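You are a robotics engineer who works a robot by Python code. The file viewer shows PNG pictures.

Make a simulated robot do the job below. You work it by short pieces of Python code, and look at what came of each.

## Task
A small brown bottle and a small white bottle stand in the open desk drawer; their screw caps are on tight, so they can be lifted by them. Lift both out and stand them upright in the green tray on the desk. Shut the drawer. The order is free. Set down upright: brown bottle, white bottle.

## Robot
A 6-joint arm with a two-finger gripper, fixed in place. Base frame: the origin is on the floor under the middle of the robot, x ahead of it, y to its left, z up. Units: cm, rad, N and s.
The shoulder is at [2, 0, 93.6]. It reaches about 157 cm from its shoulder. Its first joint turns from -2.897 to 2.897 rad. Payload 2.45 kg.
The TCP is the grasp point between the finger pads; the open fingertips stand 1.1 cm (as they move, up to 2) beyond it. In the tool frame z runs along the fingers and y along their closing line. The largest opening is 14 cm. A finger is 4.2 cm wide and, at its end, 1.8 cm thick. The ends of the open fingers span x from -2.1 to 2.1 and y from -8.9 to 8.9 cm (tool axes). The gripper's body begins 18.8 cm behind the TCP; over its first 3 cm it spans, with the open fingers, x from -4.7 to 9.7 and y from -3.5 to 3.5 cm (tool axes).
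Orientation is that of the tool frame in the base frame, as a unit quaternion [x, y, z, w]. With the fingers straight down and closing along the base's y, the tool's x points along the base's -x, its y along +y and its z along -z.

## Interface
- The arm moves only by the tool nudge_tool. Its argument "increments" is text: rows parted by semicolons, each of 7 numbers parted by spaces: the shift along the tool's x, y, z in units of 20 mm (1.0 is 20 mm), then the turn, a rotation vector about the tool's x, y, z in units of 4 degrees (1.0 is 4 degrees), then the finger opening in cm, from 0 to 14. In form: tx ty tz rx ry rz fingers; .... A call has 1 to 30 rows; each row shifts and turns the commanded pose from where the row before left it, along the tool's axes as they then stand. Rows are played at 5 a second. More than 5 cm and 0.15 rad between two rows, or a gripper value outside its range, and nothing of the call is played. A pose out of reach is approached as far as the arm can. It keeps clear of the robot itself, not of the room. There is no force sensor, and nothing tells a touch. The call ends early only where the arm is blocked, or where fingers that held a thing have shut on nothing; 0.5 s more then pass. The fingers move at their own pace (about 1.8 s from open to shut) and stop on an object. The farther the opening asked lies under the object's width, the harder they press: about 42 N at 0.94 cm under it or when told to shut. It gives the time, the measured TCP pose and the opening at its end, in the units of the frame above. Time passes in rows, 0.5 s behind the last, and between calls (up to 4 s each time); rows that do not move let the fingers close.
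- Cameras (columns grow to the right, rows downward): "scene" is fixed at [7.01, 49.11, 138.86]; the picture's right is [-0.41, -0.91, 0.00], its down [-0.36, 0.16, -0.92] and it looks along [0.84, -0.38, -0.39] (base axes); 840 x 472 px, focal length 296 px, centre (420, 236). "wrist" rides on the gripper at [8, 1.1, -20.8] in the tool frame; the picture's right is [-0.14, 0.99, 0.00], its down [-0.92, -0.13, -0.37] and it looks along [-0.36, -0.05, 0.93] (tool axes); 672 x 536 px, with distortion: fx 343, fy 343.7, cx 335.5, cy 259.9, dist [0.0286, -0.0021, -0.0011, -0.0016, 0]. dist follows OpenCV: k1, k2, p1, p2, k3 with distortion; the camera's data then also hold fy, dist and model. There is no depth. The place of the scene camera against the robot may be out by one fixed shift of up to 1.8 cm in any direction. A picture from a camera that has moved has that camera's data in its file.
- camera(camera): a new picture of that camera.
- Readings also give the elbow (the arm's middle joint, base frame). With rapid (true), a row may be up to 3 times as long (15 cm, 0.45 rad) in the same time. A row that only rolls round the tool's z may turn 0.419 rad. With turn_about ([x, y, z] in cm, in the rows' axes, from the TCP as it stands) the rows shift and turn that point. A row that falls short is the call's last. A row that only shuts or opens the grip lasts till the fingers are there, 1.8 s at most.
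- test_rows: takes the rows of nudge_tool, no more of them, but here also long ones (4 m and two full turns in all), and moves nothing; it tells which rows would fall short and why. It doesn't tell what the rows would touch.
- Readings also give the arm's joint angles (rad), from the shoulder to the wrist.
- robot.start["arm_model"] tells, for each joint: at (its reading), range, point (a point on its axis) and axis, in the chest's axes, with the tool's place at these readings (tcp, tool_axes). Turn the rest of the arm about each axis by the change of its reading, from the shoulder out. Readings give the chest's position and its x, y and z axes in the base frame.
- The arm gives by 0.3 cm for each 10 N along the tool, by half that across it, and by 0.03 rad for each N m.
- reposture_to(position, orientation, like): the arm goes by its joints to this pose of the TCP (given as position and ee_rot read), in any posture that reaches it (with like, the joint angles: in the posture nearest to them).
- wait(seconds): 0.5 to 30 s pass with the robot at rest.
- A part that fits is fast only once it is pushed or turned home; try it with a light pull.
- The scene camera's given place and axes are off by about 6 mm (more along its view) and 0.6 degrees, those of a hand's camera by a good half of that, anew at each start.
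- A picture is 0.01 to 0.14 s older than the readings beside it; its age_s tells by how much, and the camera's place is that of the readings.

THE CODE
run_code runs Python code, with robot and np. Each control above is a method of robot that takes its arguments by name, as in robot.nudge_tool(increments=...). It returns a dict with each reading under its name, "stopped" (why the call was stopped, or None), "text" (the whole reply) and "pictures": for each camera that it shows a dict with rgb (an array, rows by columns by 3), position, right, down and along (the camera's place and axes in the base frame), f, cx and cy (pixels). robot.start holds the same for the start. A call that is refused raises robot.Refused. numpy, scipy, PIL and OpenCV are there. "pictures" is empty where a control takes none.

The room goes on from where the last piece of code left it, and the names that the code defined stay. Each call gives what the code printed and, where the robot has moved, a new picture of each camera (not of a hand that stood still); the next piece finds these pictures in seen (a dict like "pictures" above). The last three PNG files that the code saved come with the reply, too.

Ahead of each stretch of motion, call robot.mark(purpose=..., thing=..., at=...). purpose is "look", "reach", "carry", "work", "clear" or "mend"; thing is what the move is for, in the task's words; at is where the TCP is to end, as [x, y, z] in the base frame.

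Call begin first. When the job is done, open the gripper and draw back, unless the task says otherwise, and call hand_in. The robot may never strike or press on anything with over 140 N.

Request:
begin()

```text
The code runs in /workdir/runs/start0.
time: 0.0
position: [75.03, 32.22, 113.6]
ee_rot: [0.001, 1.0, 0.0, 0.001]
grip_width: 14.02
joint angles: [-0.415, 0.312, 0.0, 1.587, 0.0, 1.243, 0.415]
elbow: [25.67, 10.27, 158.91]
chest position: [-0.0, 0.1, 93.65]
chest axes: [[1.0, 0.0, -0.0001], [0.0, 1.0, -0.0001], [0.0001, 0.0001, 1.0]]
at 0 s; pictures: scene, wrist
```

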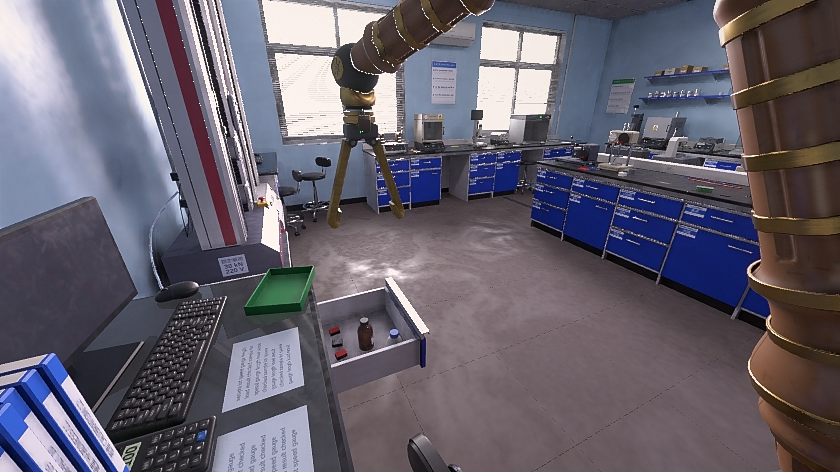

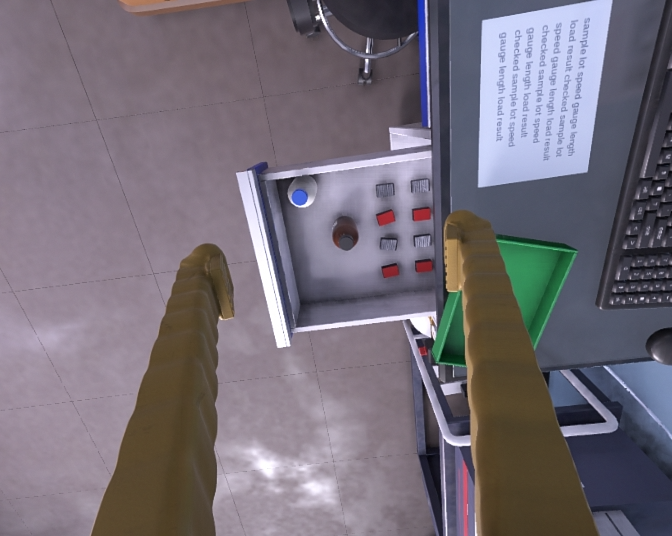

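```python
import cv2, json
from PIL import Image
from scipy.spatial.transform import Rotation as Rot
S=robot.start
for k,v in S.items():
    if k!='pictures': print(k,v)
for c,p in S['pictures'].items():
    print(c,{k:v for k,v in p.items() if k!='rgb'})
def crop(p,box,s,name):
    im=Image.fromarray(p['rgb']).crop(box)
    im=im.resize((im.width*s,im.height*s),Image.BICUBIC); im.save(name)
P0=S['pictures']
crop(P0['scene'],(230,250,450,410),5,'a.png')
crop(P0['wrist'],(220,120,460,360),4,'b.png')
crop(P0['wrist'],(400,190,620,410),4,'c.png')
```

```text
stopped None
text time: 0.0
position: [75.03, 32.22, 113.6]
ee_rot: [0.001, 1.0, 0.0, 0.001]
grip_width: 14.02
joint angles: [-0.415, 0.312, 0.0, 1.587, 0.0, 1.243, 0.415]
elbow: [25.67, 10.27, 158.91]
chest position: [-0.0, 0.1, 93.65]
chest axes: [[1.0, 0.0, -0.0001], [0.0, 1.0, -0.0001], [0.0001, 0.0001, 1.0]]
time 0.0
position [75.03, 32.22, 113.6]
ee_rot [0.001, 1.0, 0.0, 0.001]
grip_width 14.02
joint angles [-0.415, 0.312, 0.0, 1.587, 0.0, 1.243, 0.415]
elbow [25.67, 10.27, 158.91]
chest position [-0.0, 0.1, 93.65]
chest axes [[1.0, 0.0, -0.0001], [0.0, 1.0, -0.0001], [0.0001, 0.0001, 1.0]]
arm_model {'at': [-0.41574, 0.31241, 0.0, 1.58633, 0.0, 1.24285, 0.41591], 'range': [[-2.86234, 2.86234], [-1.46608, 2.05949], [0.0, 0.0], [0.03491, 2.56563], [-2.86234, 2.86234], [-2.00713, 2.00713], [-3.00197, 3.00197]], 'point': [[1.99, 0.0, -21.69], [1.99, -0.01, 0.03], [7.9, 2.6, 20.01], [25.86, 10.53, 65.16], [42.52, 17.89, 64.05], [74.91, 32.19, 52.0], [74.91, 32.19, 45.0]], 'axis': [[0.0001, 0.0001, -1.0], [-0.4039, 0.9148, 0.0], [0.0, 0.0, 0.0], [-0.4039, 0.9148, 0.0], [0.8661, 0.3824, -0.322], [-0.4039, 0.9148, 0.0], [0.0001, 0.0, -1.0]], 'slides': [False, False, False, False, False, False, False], 'tcp': [74.91, 32.19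, 20.0], 'tool_axes': [[-1.0, 0.0, -0.0001], [0.0, 1.0, 0.0], [0.0001, 0.0, -1.0]]}
scene {'position': array([  7.01,  49.11, 138.86]), 'right': array([-0.4079, -0.913 ,  0.    ]), 'down': array([-0.3589,  0.1603, -0.9195]), 'along': array([ 0.8396, -0.3751, -0.393 ]), 'f': 296.3, 'cx': 420.0, 'cy': 236.0, 'age_s': 0.037}
wrist {'position': array([ 66.92,  33.3 , 134.28]), 'right': array([0.1371, 0.9906, 0.0012]), 'down': array([ 0.9207, -0.1279,  0.3686]), 'along': array([ 0.3653, -0.0494, -0.9295]), 'f': 343.0, 'cx': 335.5, 'cy': 259.9, 'fy': 343.7, 'dist': array([ 0.0286, -0.0021, -0.0011, -0.0016,  0.    ]), 'model': 'radial', 'age_s': 0.038}
at 0 s; pictures: a.png, b.png, c.png
```

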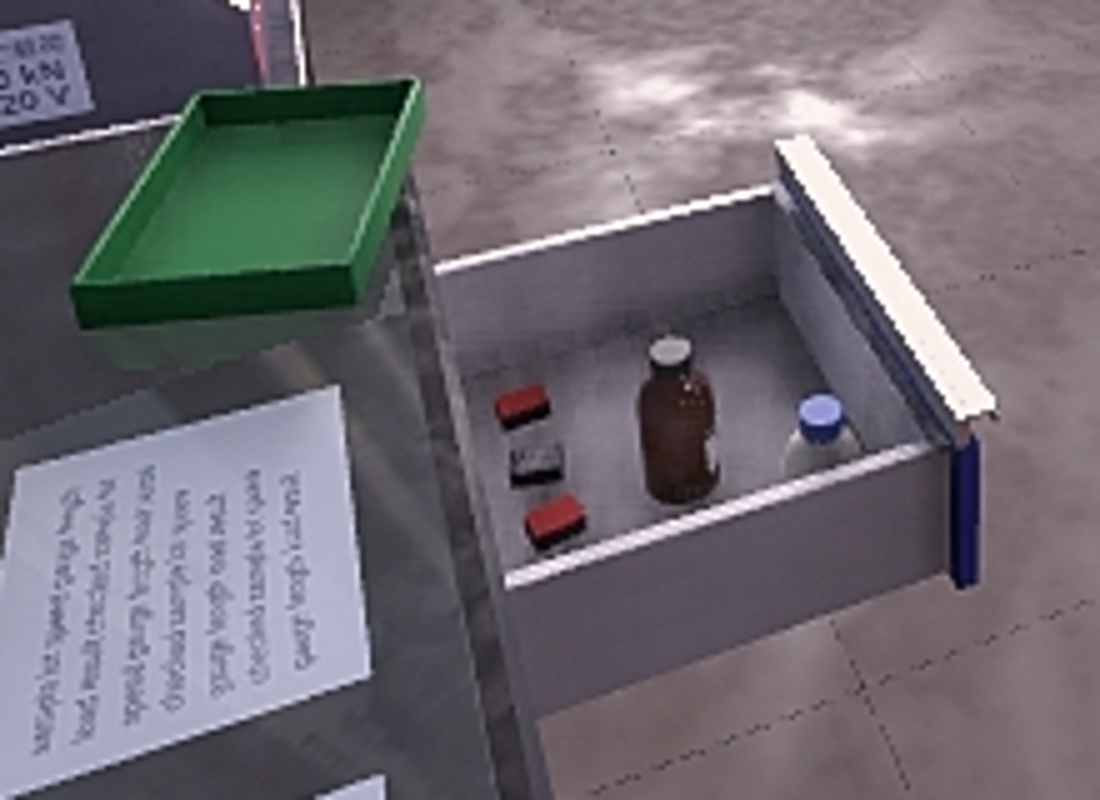

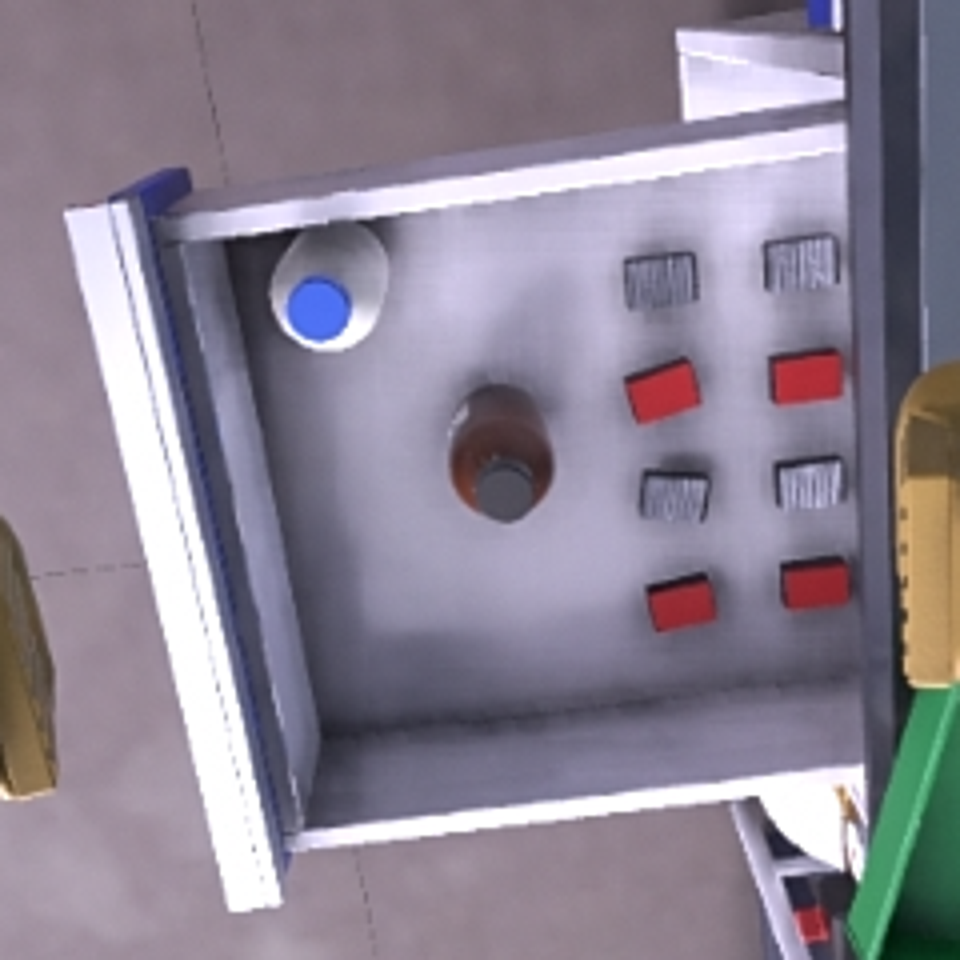

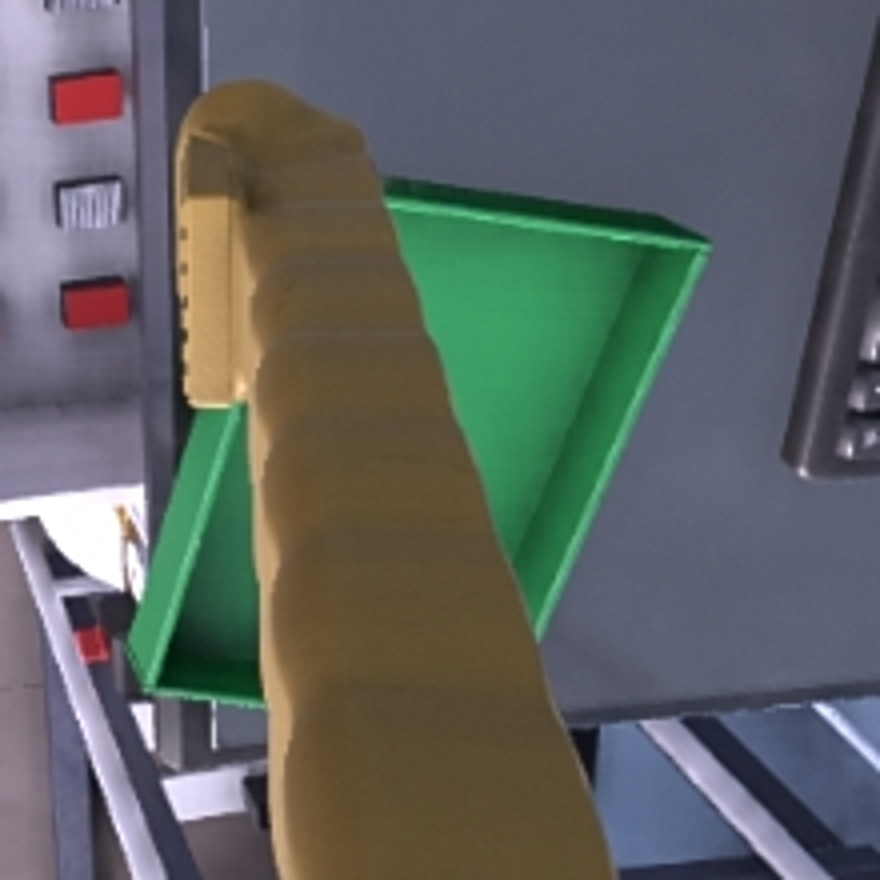

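```python
def ray(p,uv):
    u,v=uv
    if 'dist' in p:
        K=np.array([[p['f'],0,p['cx']],[0,p['fy'],p['cy']],[0,0,1]])
        x,y=cv2.undistortPoints(np.array([[[u,v]]],float),K,np.array(p['dist']))[0,0]
    else:
        x,y=(u-p['cx'])/p['f'],(v-p['cy'])/p['f']
    d=x*np.array(p['right'])+y*np.array(p['down'])+np.array(p['along'])
    return np.array(p['position'],float),d/np.linalg.norm(d)
def proj(p,X):
    d=np.array(X,float)-p['position']
    c=np.array([d@p['right'],d@p['down'],d@p['along']])
    if 'dist' in p:
        K=np.array([[p['f'],0,p['cx']],[0,p['fy'],p['cy']],[0,0,1]])
        return cv2.projectPoints(c.reshape(1,3),np.zeros(3),np.zeros(3),K,np.array(p['dist']))[0][0,0]
    return np.array([p['cx']+p['f']*c[0]/c[2],p['cy']+p['f']*c[1]/c[2]])
def tri(*rs):
    A=np.zeros((3,3));b=np.zeros(3)
    for o,d in rs:
        M=np.eye(3)-np.outer(d,d);A+=M;b+=M@o
    X=np.linalg.solve(A,b)
    return X.round(2),[round(float(np.linalg.norm(np.cross(X-o,d))),2) for o,d in rs]
def onz(r,z):
    o,d=r;return (o+d*(z-o[2])/d[2]).round(2)
def cp(box,s,uv): return (box[0]+(uv[0]+.5)/s-.5, box[1]+(uv[1]+.5)/s-.5)
ra=lambda uv:ray(P0['scene'],cp((230,250),5,uv))
rb=lambda uv:ray(P0['wrist'],cp((220,120),4,uv))
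rc=lambda uv:ray(P0['wrist'],cp((400,190),4,uv))
print('brown cap',tri(ra((670,350)),rb((505,492))))
print('white cap',tri(ra((821,409)),rb((318,311))))
print('front near outer',tri(ra((995,407)),rb((66,211))))
print('front far outer',tri(ra((806,138)),rb((230,911))))
print('front far inner',tri(ra((777,143)),rb((280,907))))
print('front near inner',tri(ra((957,418)),rb((130,200))))
print('red far',tri(ra((522,400)),rb((682,604))))
print('red near',tri(ra((555,515)),rb((663,392))))
print('floor far corner',tri(ra((778,295)),rb((322,735))))
print('tray near left',tri(ra((73,289)),rc((711,245))))
print('tray far right',tri(ra((421,77)),rc((143,692))))
print('paper corner',tri(ra((339,385)),ray(P0['wrist'],(478,187))))
print('paper corner2',tri(ra((16,468)),ray(P0['wrist'],(587.5,172))))
print('paper corner3',tri(ray(P0['scene'],(304,385)),ray(P0['wrist'],(482,21))))
print('TCP in scene',proj(P0['scene'],S['position']))
crop(P0['scene'],(310,100,420,240),6,'a.png')
crop(P0['scene'],(0,0,840,472),2,'b.png')
crop(P0['wrist'],(0,0,672,536),2,'c.png')
```

```text
brown cap (array([87.52, 33.08, 74.32]), [0.62, 0.62])
white cap (array([78.07, 25.91, 74.38]), [0.49, 0.49])
front near outer (array([72.31, 16.53, 75.86]), [0.47, 0.47])
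front far outer (array([107.14,  16.63,  76.02]), [0.74, 0.74])
front far inner (array([107.26,  19.12,  76.05]), [0.68, 0.68])
front near inner (array([72.21, 19.21, 76.  ]), [0.41, 0.41])
red far (array([98.92, 41.96, 64.19]), [0.71, 0.71])
red near (array([86.69, 41.85, 64.14]), [0.63, 0.63])
floor far corner (array([104.65,  20.49,  63.28]), [0.68, 0.68])
tray near left (array([88.72, 65.64, 88.05]), [0.45, 0.45])
tray far right (array([105.24,  45.16,  88.58]), [0.7, 0.7])
paper corner (array([78.22, 52.75, 85.13]), [0.52, 0.52])
paper corner2 (array([78.4 , 67.87, 84.88]), [0.56, 0.56])
paper corner3 (array([58.42, 52.71, 84.93]), [0.39, 0.39])
TCP in scene [370.22864059 220.27773449]
at 0 s; pictures: a.png, b.png, c.png
```

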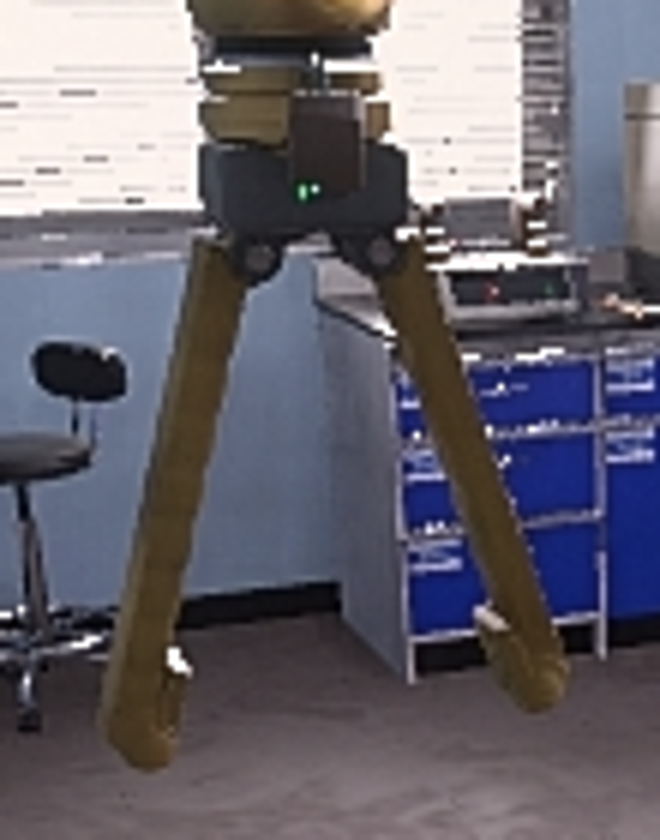

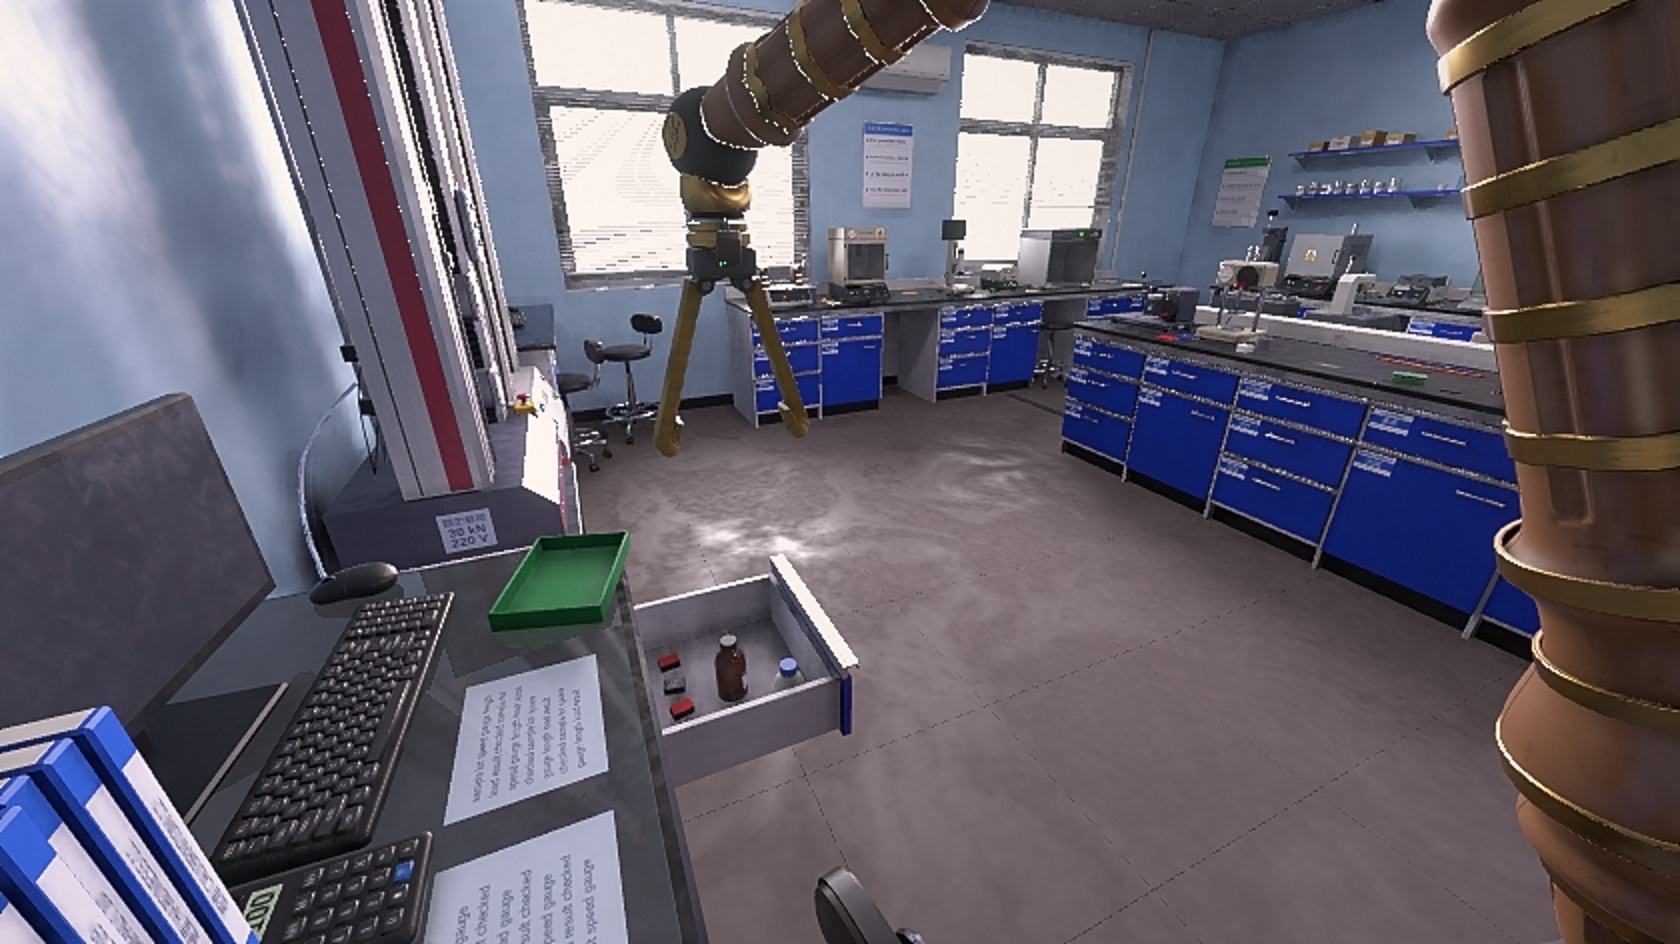

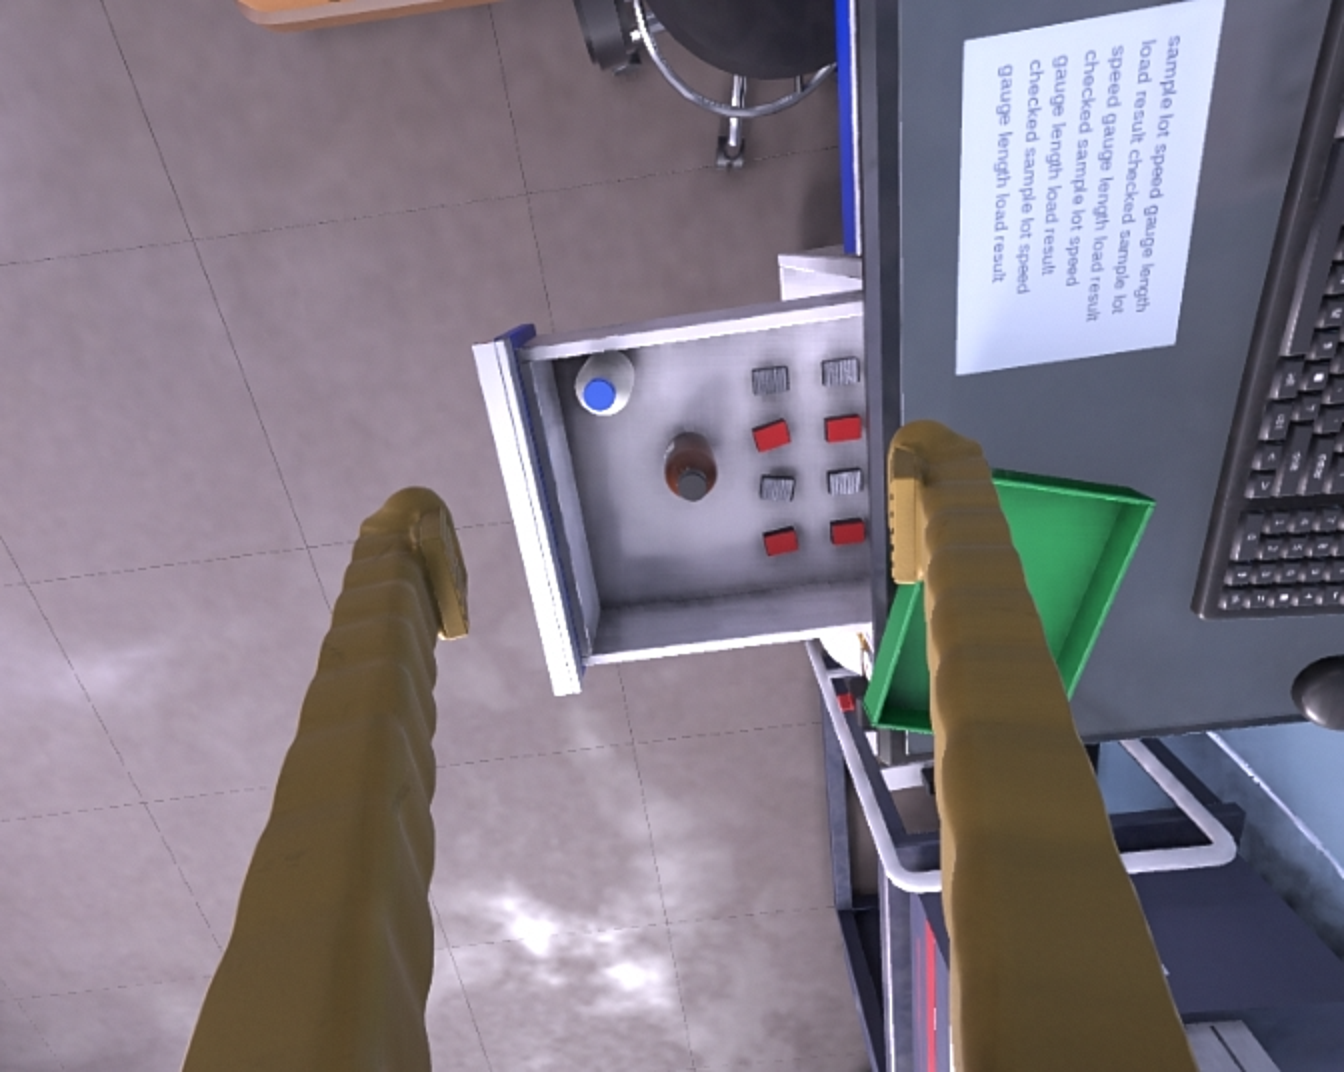

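```python
from scipy.spatial.transform import Slerp
from scipy.ndimage import gaussian_filter1d
RD=Rot.from_quat([0,1,0,0])
cmd={'p':np.array([74.97,32.2,113.6]),'R':RD,'g':14.0}
def plan(pts,R=None,g=None,vmax=3.5,acc=1.0,blend=2.0,gspan=(0,1),rspan=(0,1),vend=None,nmin=2):
    P=np.array([cmd['p']]+[np.array(p,float) for p in pts])
    # polyline with rounded corners
    Q=[P[0]]
    for i in range(1,len(P)-1):
        a=P[i-1]-P[i];b=P[i+1]-P[i]
        bl=blend[i-1] if np.ndim(blend) else blend
        la=np.linalg.norm(a);lb=np.linalg.norm(b)
        A=P[i]+a/la*min(bl,la*(.5 if i>1 else 1));B=P[i]+b/lb*min(bl,lb*(.5 if i<len(P)-2 else 1))
        for t in np.linspace(0,1,20):Q.append((1-t)**2*A+2*t*(1-t)*P[i]+t*t*B)
    Q.append(P[-1]);Q=np.array(Q)
    s=np.r_[0,np.cumsum(np.linalg.norm(np.diff(Q,axis=0),axis=1))];L=s[-1]
    R=cmd['R'] if R is None else R; g=cmd['g'] if g is None else g
    ang=(cmd['R'].inv()*R).magnitude()
    v=min(vmax,np.sqrt(L*acc));ta=v/acc;T=L/v+ta
    n=max(int(np.ceil(T)),nmin,int(np.ceil(ang*1.5/0.14/(rspan[1]-rspan[0]))))
    ts=np.linspace(0,T,n+1)[1:]
    ss=np.where(ts<ta,.5*acc*ts**2,np.where(ts>T-ta,L-.5*acc*(T-ts)**2,v*(ts-ta/2)))
    sl=Slerp([0,1],Rot.concatenate([cmd['R'],R]))
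    out=[]
    for t,x in zip(ts/T,ss):
        p=np.array([np.interp(x,s,Q[:,k]) for k in range(3)])
        fr=np.clip((t-rspan[0])/(rspan[1]-rspan[0]),0,1);fr=fr*fr*(3-2*fr)
        fg=np.clip((t-gspan[0])/(gspan[1]-gspan[0]),0,1)
        out.append((p,sl(fr),cmd['g']+(g-cmd['g'])*fg))
    return out
def rows(path):
    p,R=cmd['p'],cmd['R'];o=[]
    for q,Rq,g in path:
        d=R.inv().apply(q-p)/2; w=np.degrees((R.inv()*Rq).as_rotvec())/4
        o.append(' '.join('%.4f'%x for x in [*d,*w,g]));p,R=q,Rq
    return '; '.join(o)
def go(path):
    r=robot.nudge_tool(increments=rows(path))
    cmd['p'],cmd['R'],cmd['g']=path[-1]
    print(len(path),'rows; cmd',cmd['p'].round(2),'| t',r['time'],r['position'],r['ee_rot'],'grip',r['grip_width'],'stopped',r['stopped'])
    return r
def snap(): return {c:robot.camera(camera=c)['pictures'][c] for c in('scene','wrist')}
for uv in[(73,289),(196,91),(421,77),(355,268)]:print(onz(ra(uv),88.3))
path=plan([(87.5,33.3,97),(87.5,33.3,83)],g=6.0,blend=9)
print(robot.test_rows(increments=rows(path))['text'])
robot.mark(purpose='reach',thing='brown bottle',at=[87.5,33.3,74.3])
r=go(path)
P1=snap()
crop(P1['wrist'],(130,100,450,380),4,'a.png')
crop(P1['scene'],(230,230,450,410),5,'b.png')
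```

```text
[88.88 65.99 88.3 ]
[110.79  60.22  88.3 ]
[106.53  45.74  88.3 ]
[84.55 51.56 88.3 ]
every row is in reach
14 rows; cmd [87.5 33.3 83. ] | t 3.3 [87.58, 33.16, 82.9] [0.0, 1.0, -0.001, 0.0] grip 5.96 stopped None
at 3 s; pictures: scene, wrist, a.png, b.png
```

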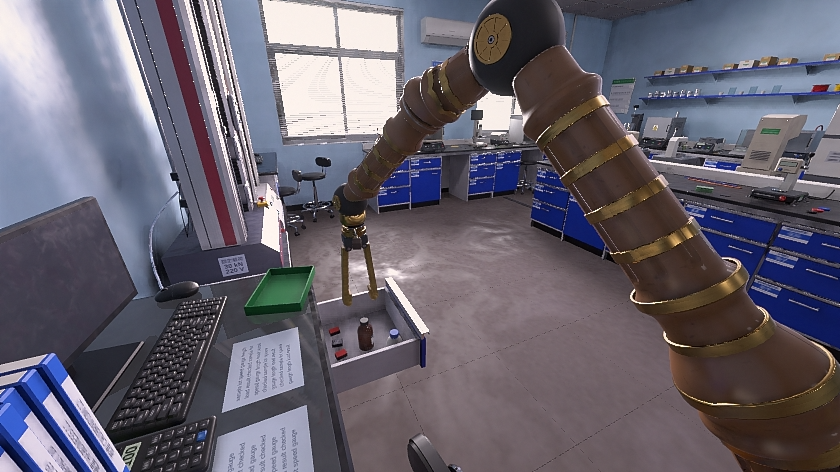

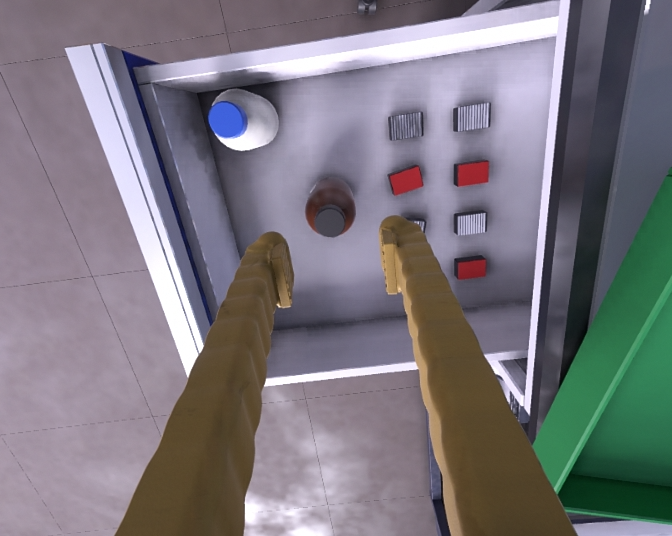

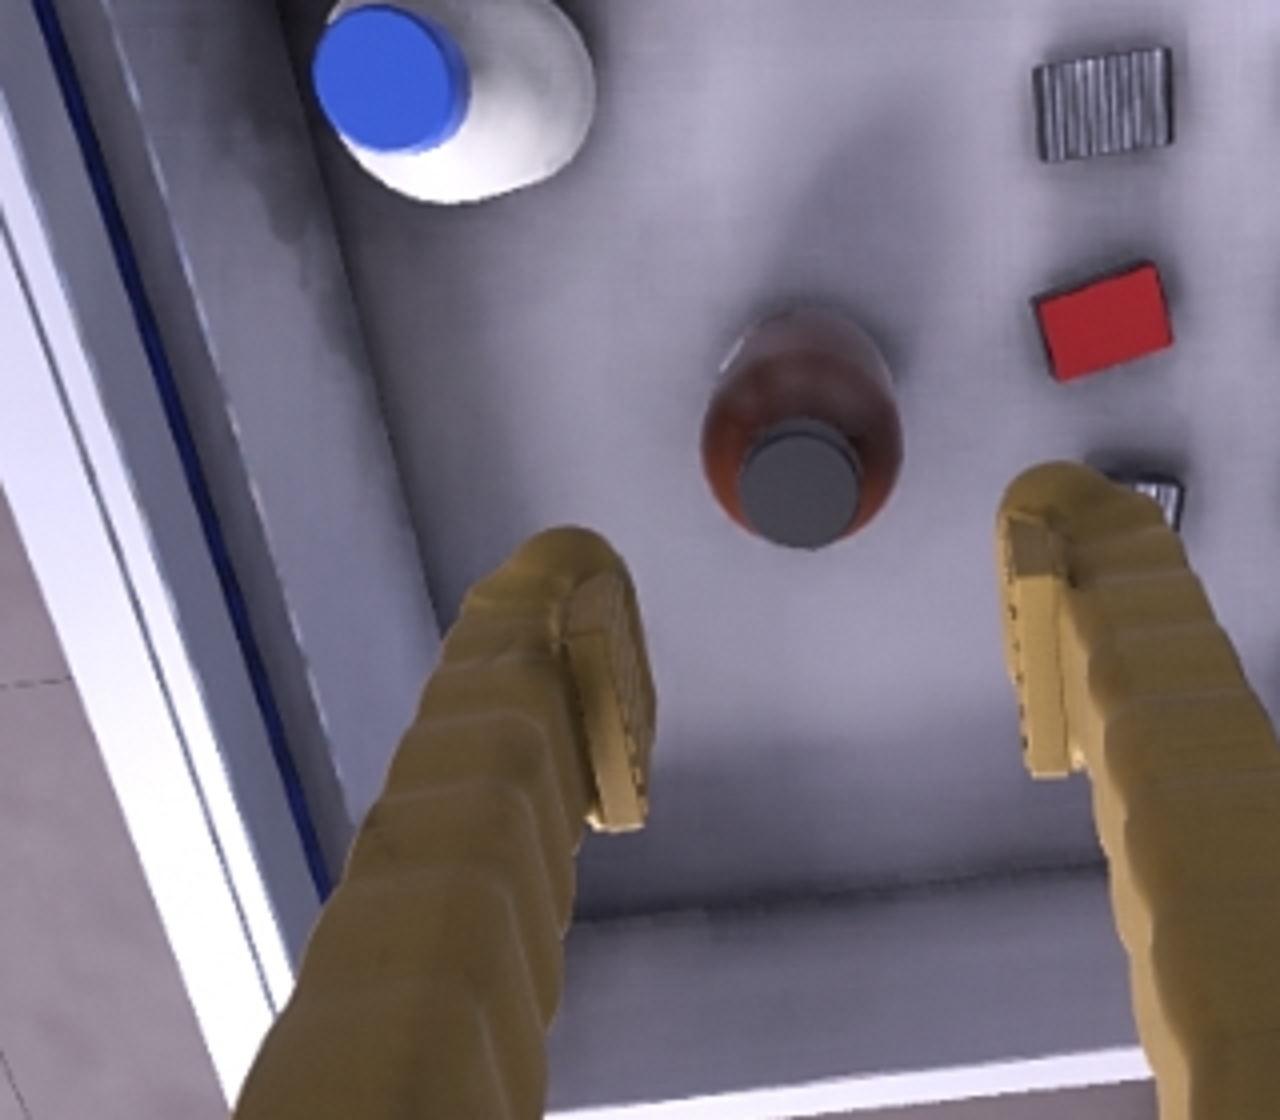

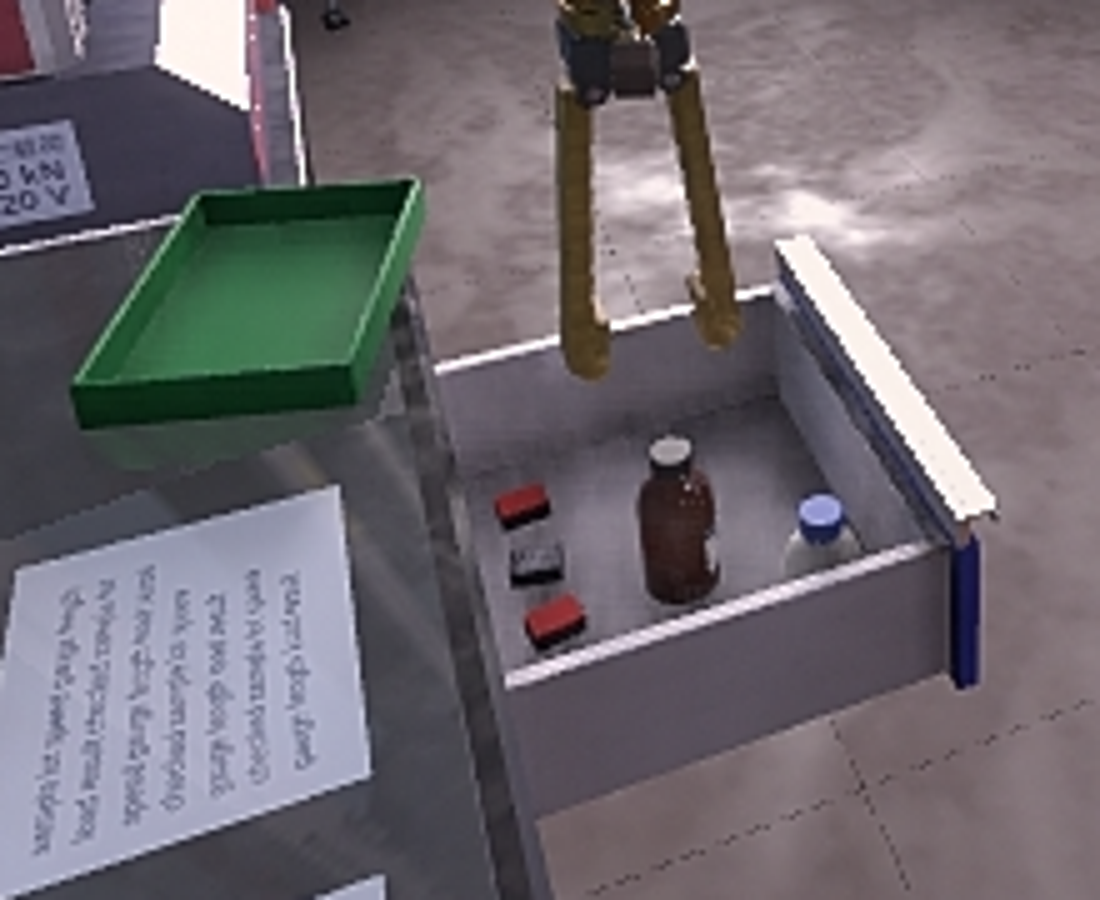

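```python
print(P1['wrist']['position'],P1['wrist']['along'])
r1=lambda uv:ray(P1['wrist'],cp((130,100),4,uv))
w1=lambda uv:ray(P1['wrist'],uv)
print('brown',tri(rb((505,492)),r1((799,491))),tri(rb((505,492)),r1((799,491)),ra((670,350))))
print('white',tri(rb((318,311)),r1((385,78))),tri(rb((318,311)),r1((385,78)),ra((821,409))))
print('red near',tri(rb((663,392)),r1((1104,323))))
print('red 2',tri(rb((806,378)),w1((473,173.5))))
print('red 2far',tri(rb((817,586)),w1((471.5,269))))
print('front near outer',tri(rb((66,211)),w1((65.5,48))))
print('tray far right',tri(rc((143,692)),w1((557,506))))
print('TCP',proj(P1['wrist'],r['position']))
crop(P1['wrist'],(40,20,300,200),5,'a.png')
crop(P1['wrist'],(440,300,672,536),4,'b.png')
crop(P1['scene'],(335,280,415,360),12,'c.png')
```

```text
[ 79.64  34.52 103.71] [ 0.3656 -0.0529 -0.9293]
brown (array([88.89, 32.47, 69.71]), [0.07, 0.07]) (array([87.59, 32.98, 74.26]), [0.54, 0.19, 0.71])
white (array([78.24, 25.28, 72.49]), [0.13, 0.13]) (array([78.18, 25.89, 74.24]), [0.51, 0.07, 0.47])
red near (array([86.67, 41.4 , 63.84]), [0.14, 0.14])
red 2 (array([86.73, 48.63, 64.84]), [0.16, 0.16])
red 2far (array([98.09, 48.48, 65.42]), [0.02, 0.02])
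front near outer (array([72.29, 15.67, 74.35]), [0.09, 0.09])
tray far right (array([104.06,  44.77,  89.07]), [0.54, 0.54])
TCP [332.33418116 256.72608596]
at 3 s; pictures: a.png, b.png, c.png
```

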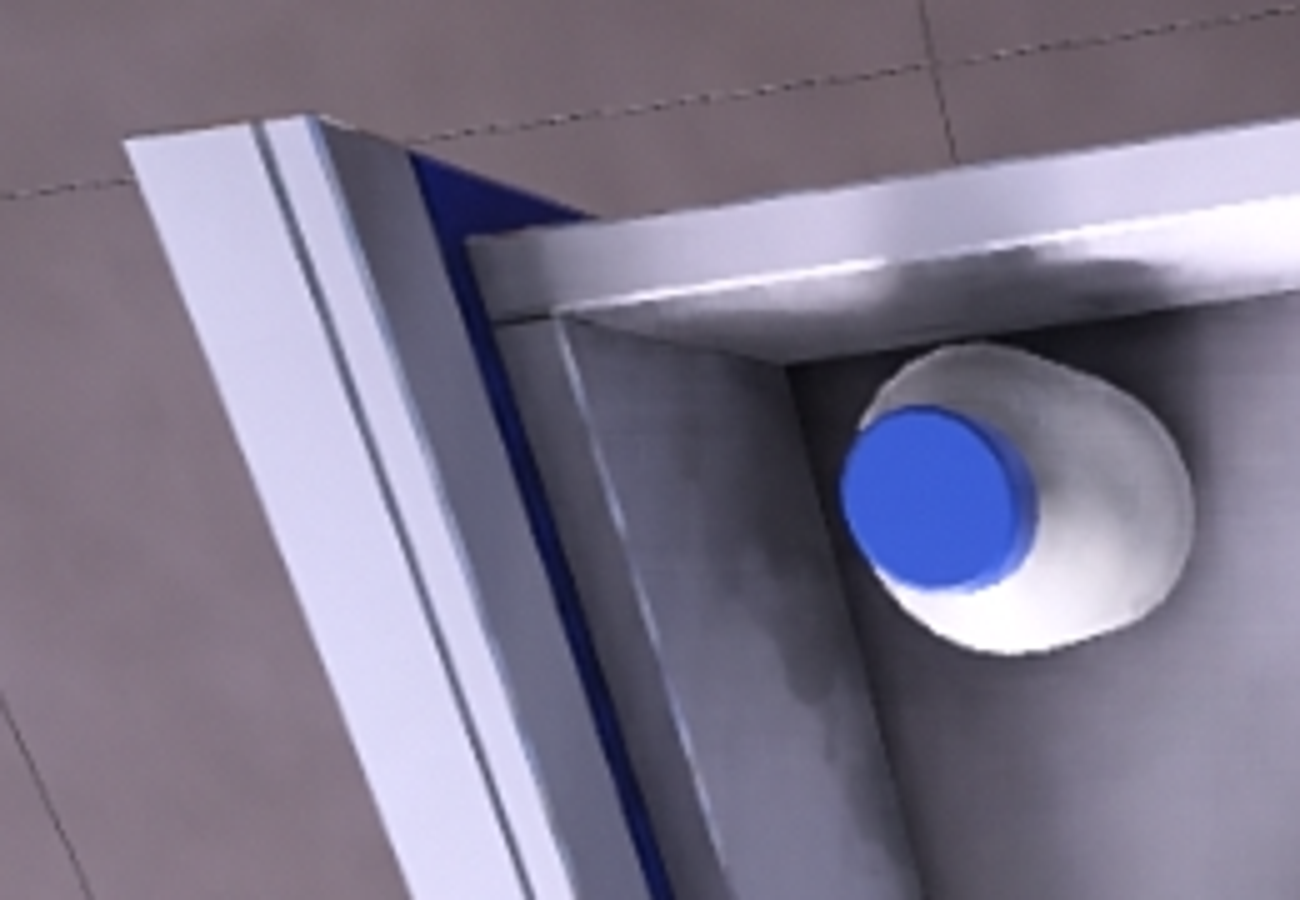

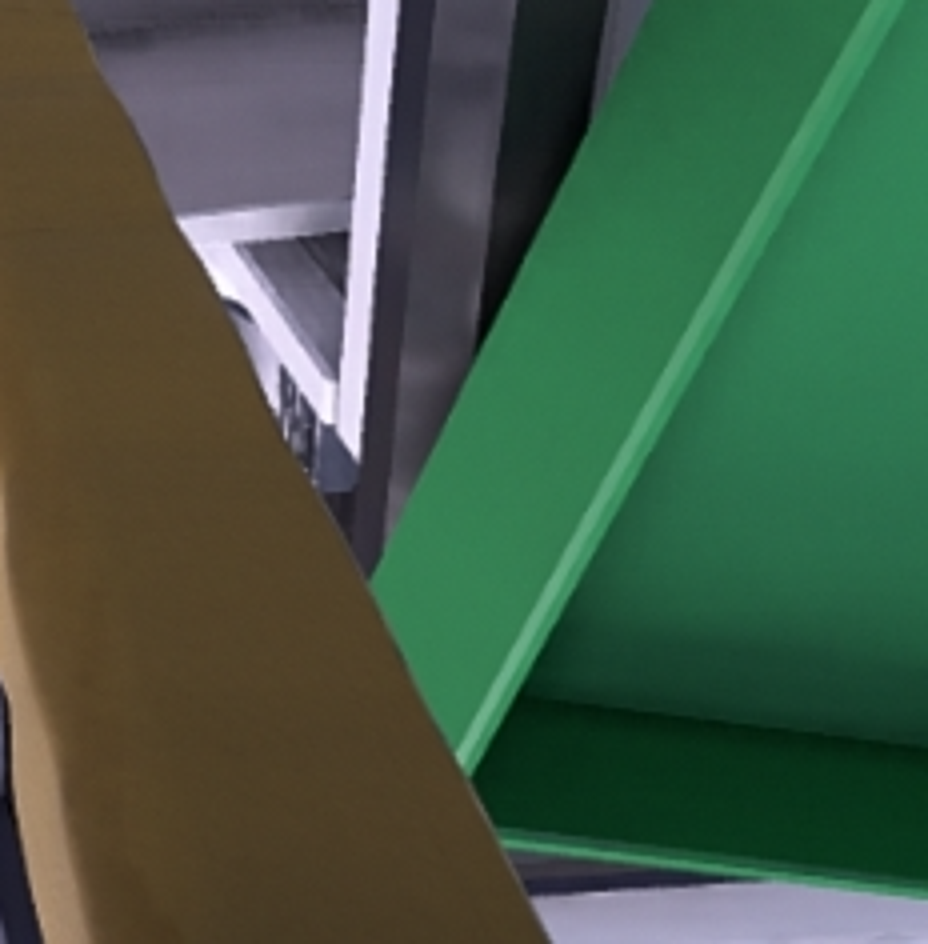

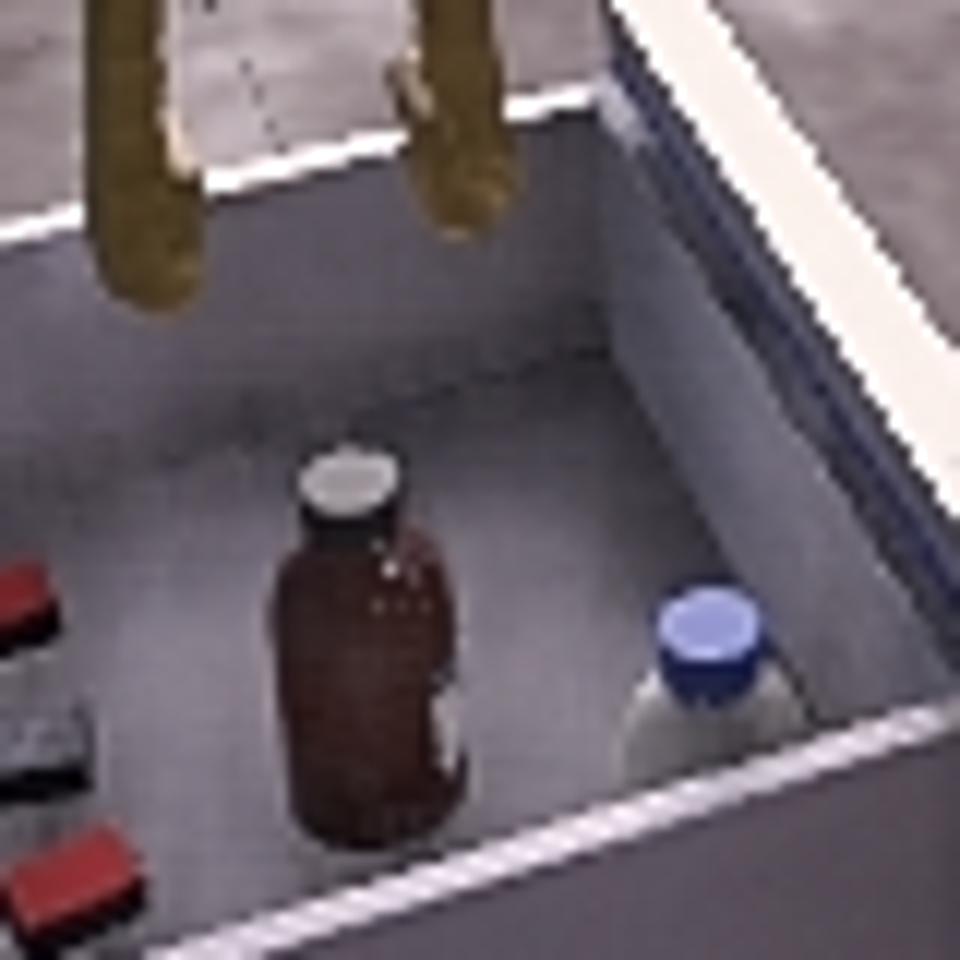

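```python
from scipy.optimize import least_squares
A=lambda uv:cp((230,250),5,uv);B=lambda uv:cp((220,120),4,uv);C=lambda uv:cp((400,190),4,uv)
D=lambda uv:cp((130,100),4,uv);E=lambda uv:cp((40,20),5,uv);F=lambda uv:cp((440,300),4,uv);G=lambda uv:cp((335,280),12,uv);H=lambda uv:cp((310,100),6,uv)
views={'s':P0['scene'],'w0':P0['wrist'],'w1':P1['wrist']}
toolR={'w0':RD,'w1':RD}
def cen(p,uv,rad,fn):
    im=p['rgb'].astype(float);u,v=int(round(uv[0])),int(round(uv[1]))
    m=fn(im[v-rad:v+rad+1,u-rad:u+rad+1]);yy,xx=np.nonzero(m);return (u-rad+xx.mean(),v-rad+yy.mean())
red=lambda a:(a[...,0]-a[...,1]>60)
obs={
'brown':{'s':G((349,482)),'w0':B((505,492)),'w1':D((799,491))},
'white':{'s':G((709,624)),'w0':B((318,311)),'w1':E((928,497))},
'fno':{'s':A((995,405)),'w0':B((65,211)),'w1':E((123,140))},
'fni':{'s':A((957,418)),'w0':B((128,199)),'w1':E((308,115))},
'ffo':{'s':A((806,138)),'w0':B((230,911))},
'ffi':{'s':A((777,143)),'w0':B((280,907))},
'rednear':{'s':A((555,515)),'w0':cen(views['w0'],B((663,392)),13,red),'w1':cen(views['w1'],D((1104,323)),22,red)},
'redfar':{'s':A((522,400)),'w0':cen(views['w0'],B((682,604)),13,red)},
'red2':{'w0':cen(views['w0'],B((806,378)),13,red),'w1':cen(views['w1'],(473,173.5),22,red)},
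'red2f':{'w0':cen(views['w0'],B((817,586)),13,red),'w1':cen(views['w1'],(471.5,269),22,red)},
'floorfar':{'s':G((610,347)),'w0':B((322,735))},
'tnl':{'s':A((73,289)),'w0':C((711,245))},
'tfr':{'s':A((421,77)),'w0':C((143,692)),'w1':F((420,832))},
'pap1':{'s':A((339,385)),'w0':(478,187)},
'pap2':{'s':A((16,468)),'w0':(587.5,172)},
'pap3':{'s':(304,385),'w0':(482,20.5)},
}
same=[(2,['fno','fni','ffo','ffi']),(2,['rednear','redfar','red2','red2f']),(2,['tnl','tfr']),(2,['pap1','pap2','pap3'])]
# known points: (view, pixel, xyz, sigma px)
known=[('s',np.mean([G((158,315)),G((460,238))],0),np.array([87.54,33.25,82.95])+[-1.0,0,-1.6],1.0),
       ('s',np.mean([H((150,770)),H((540,712))],0),np.array([74.97,32.2,113.6])+[-.6,0.15,-1.0],1.3),
       ('s',np.mean([H((203,150)),H((408,150))],0),None,1)]
known=known[:2]
def adj(p,t,w):
    q=dict(p);Rr=Rot.from_rotvec(w);q['position']=p['position']+t
    for k in('right','down','along'):q[k]=Rr.apply(p[k])
    return q
def BA():
    names=list(obs);wv=[v for v in views if v!='s']
    X0=np.array([tri(*[ray(views[v],uv) for v,uv in obs[n].items()])[0] for n in names])
    nc=12+6*len(wv)
    def cams(x):
        c={'s':adj(views['s'],x[:3],x[3:6])}
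        for i,v in enumerate(wv):
            e=x[12+6*i:18+6*i]
            c[v]=adj(views[v],toolR[v].apply(x[6:9])+e[:3],toolR[v].apply(x[9:12])+e[3:])
        return c
    def res(x):
        c=cams(x);X=dict(zip(names,x[nc:].reshape(-1,3)))
        o=[x[:3]/1.0,x[3:6]/.007,x[6:9]/.25,x[9:12]/.004]
        for i in range(len(wv)):o+=[x[12+6*i:15+6*i]/.07,x[15+6*i:18+6*i]/.002]
        for n in names:
            for v,uv in obs[n].items():o.append((proj(c[v],X[n])-uv)/(.4 if v=='s' else .6))
        for k,ns in same:
            z=np.array([X[n][k] for n in ns]);o.append((z-z.mean())/.05)
        for v,uv,Xk,sg in known:o.append((proj(c[v],Xk)-uv)/sg)
        return np.concatenate(o)
    s=least_squares(res,np.r_[np.zeros(nc),X0.ravel()],loss='soft_l1',f_scale=2)
    sd=np.sqrt(np.diag(np.linalg.inv(s.jac.T@s.jac)))
    print('cost',s.cost,'cam',s.x[:12].round(3))
    X=dict(zip(names,s.x[nc:].reshape(-1,3)))
    for i,n in enumerate(names):print(n,X[n].round(2),sd[nc+3*i:nc+3*i+3].round(2))
    return cams(s.x),X
cam,X=BA()
z=X['brown'][2]
print('brown cap dia',np.linalg.norm(onz(ray(cam['w1'],D((739,491))),z)-onz(ray(cam['w1'],D((859,491))),z)))
z=X['white'][2]
print('white cap dia',np.linalg.norm(onz(ray(cam['w1'],E((842,497))),z)-onz(ray(cam['w1'],E((1014,497))),z)))
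for n in('brown','white'):
  for dz in (0,1,2,3,4,8,9,10,11):
    u=proj(cam['s'],X[n]-[0,0,dz]);print(n,dz,((u-[335,280]+.5)*12).round())
```

```text
cost 7.895840113513208 cam [-0.484 -0.271 -0.171 -0.001  0.002 -0.006 -0.004 -0.148  0.004 -0.003
  0.001 -0.002]
brown [87.84 32.65 73.23] [0.28 0.21 0.34]
white [78.17 25.47 73.3 ] [0.26 0.22 0.29]
fno [72.33 15.86 74.81] [0.26 0.23 0.26]
fni [72.32 18.54 74.79] [0.26 0.22 0.26]
ffo [107.87  15.88  74.79] [0.37 0.26 0.27]
ffi [108.    18.43  74.79] [0.36 0.26 0.27]
rednear [86.81 41.6  63.28] [0.3  0.23 0.34]
redfar [99.23 41.68 63.28] [0.36 0.25 0.35]
red2 [87.07 49.2  63.28] [0.3  0.25 0.35]
red2f [99.08 49.23 63.28] [0.35 0.26 0.35]
floorfar [105.23  19.85  61.95] [0.49 0.29 0.55]
tnl [88.32 65.21 88.15] [0.31 0.25 0.26]
tfr [105.13  44.88  88.17] [0.35 0.22 0.26]
pap1 [78.12 52.51 84.67] [0.28 0.22 0.27]
pap2 [78.18 67.58 84.67] [0.3  0.25 0.27]
pap3 [58.13 52.47 84.64] [0.26 0.23 0.27]
brown cap dia 2.745050090617655
white cap dia 2.782103520719528
brown 0 [351. 483.]
brown 1 [354. 511.]
brown 2 [356. 540.]
brown 3 [359. 568.]
brown 4 [361. 596.]
brown 8 [371. 705.]
brown 9 [374. 732.]
brown 10 [376. 759.]
brown 11 [379. 785.]
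white 0 [709. 625.]
white 1 [710. 654.]
white 2 [711. 684.]
white 3 [712. 713.]
white 4 [714. 742.]
white 8 [719. 855.]
white 9 [720. 883.]
white 10 [721. 910.]
white 11 [722. 938.]
at 3 s; pictures: none, as the robot has not moved
```

```python
robot.mark(purpose='reach',thing='brown bottle',at=[87.8,32.7,73.3])
r=go(plan([(87.8,32.7,77.5),(87.8,32.7,73.3)],g=5.0,vmax=2.2,acc=.7,blend=3))
P2=snap()
crop(P2['wrist'],(250,180,420,330),7,'a.png')
crop(P2['scene'],(335,280,415,360),12,'b.png')
crop(P2['wrist'],(0,0,300,200),4,'c.png')
```

```text
8 rows; cmd [87.8 32.7 73.3] | t 5.4 [87.81, 32.66, 73.07] [-0.001, 1.0, -0.001, -0.002] grip 4.98 stopped None
at 5 s; pictures: scene, wrist, a.png, b.png, c.png
```

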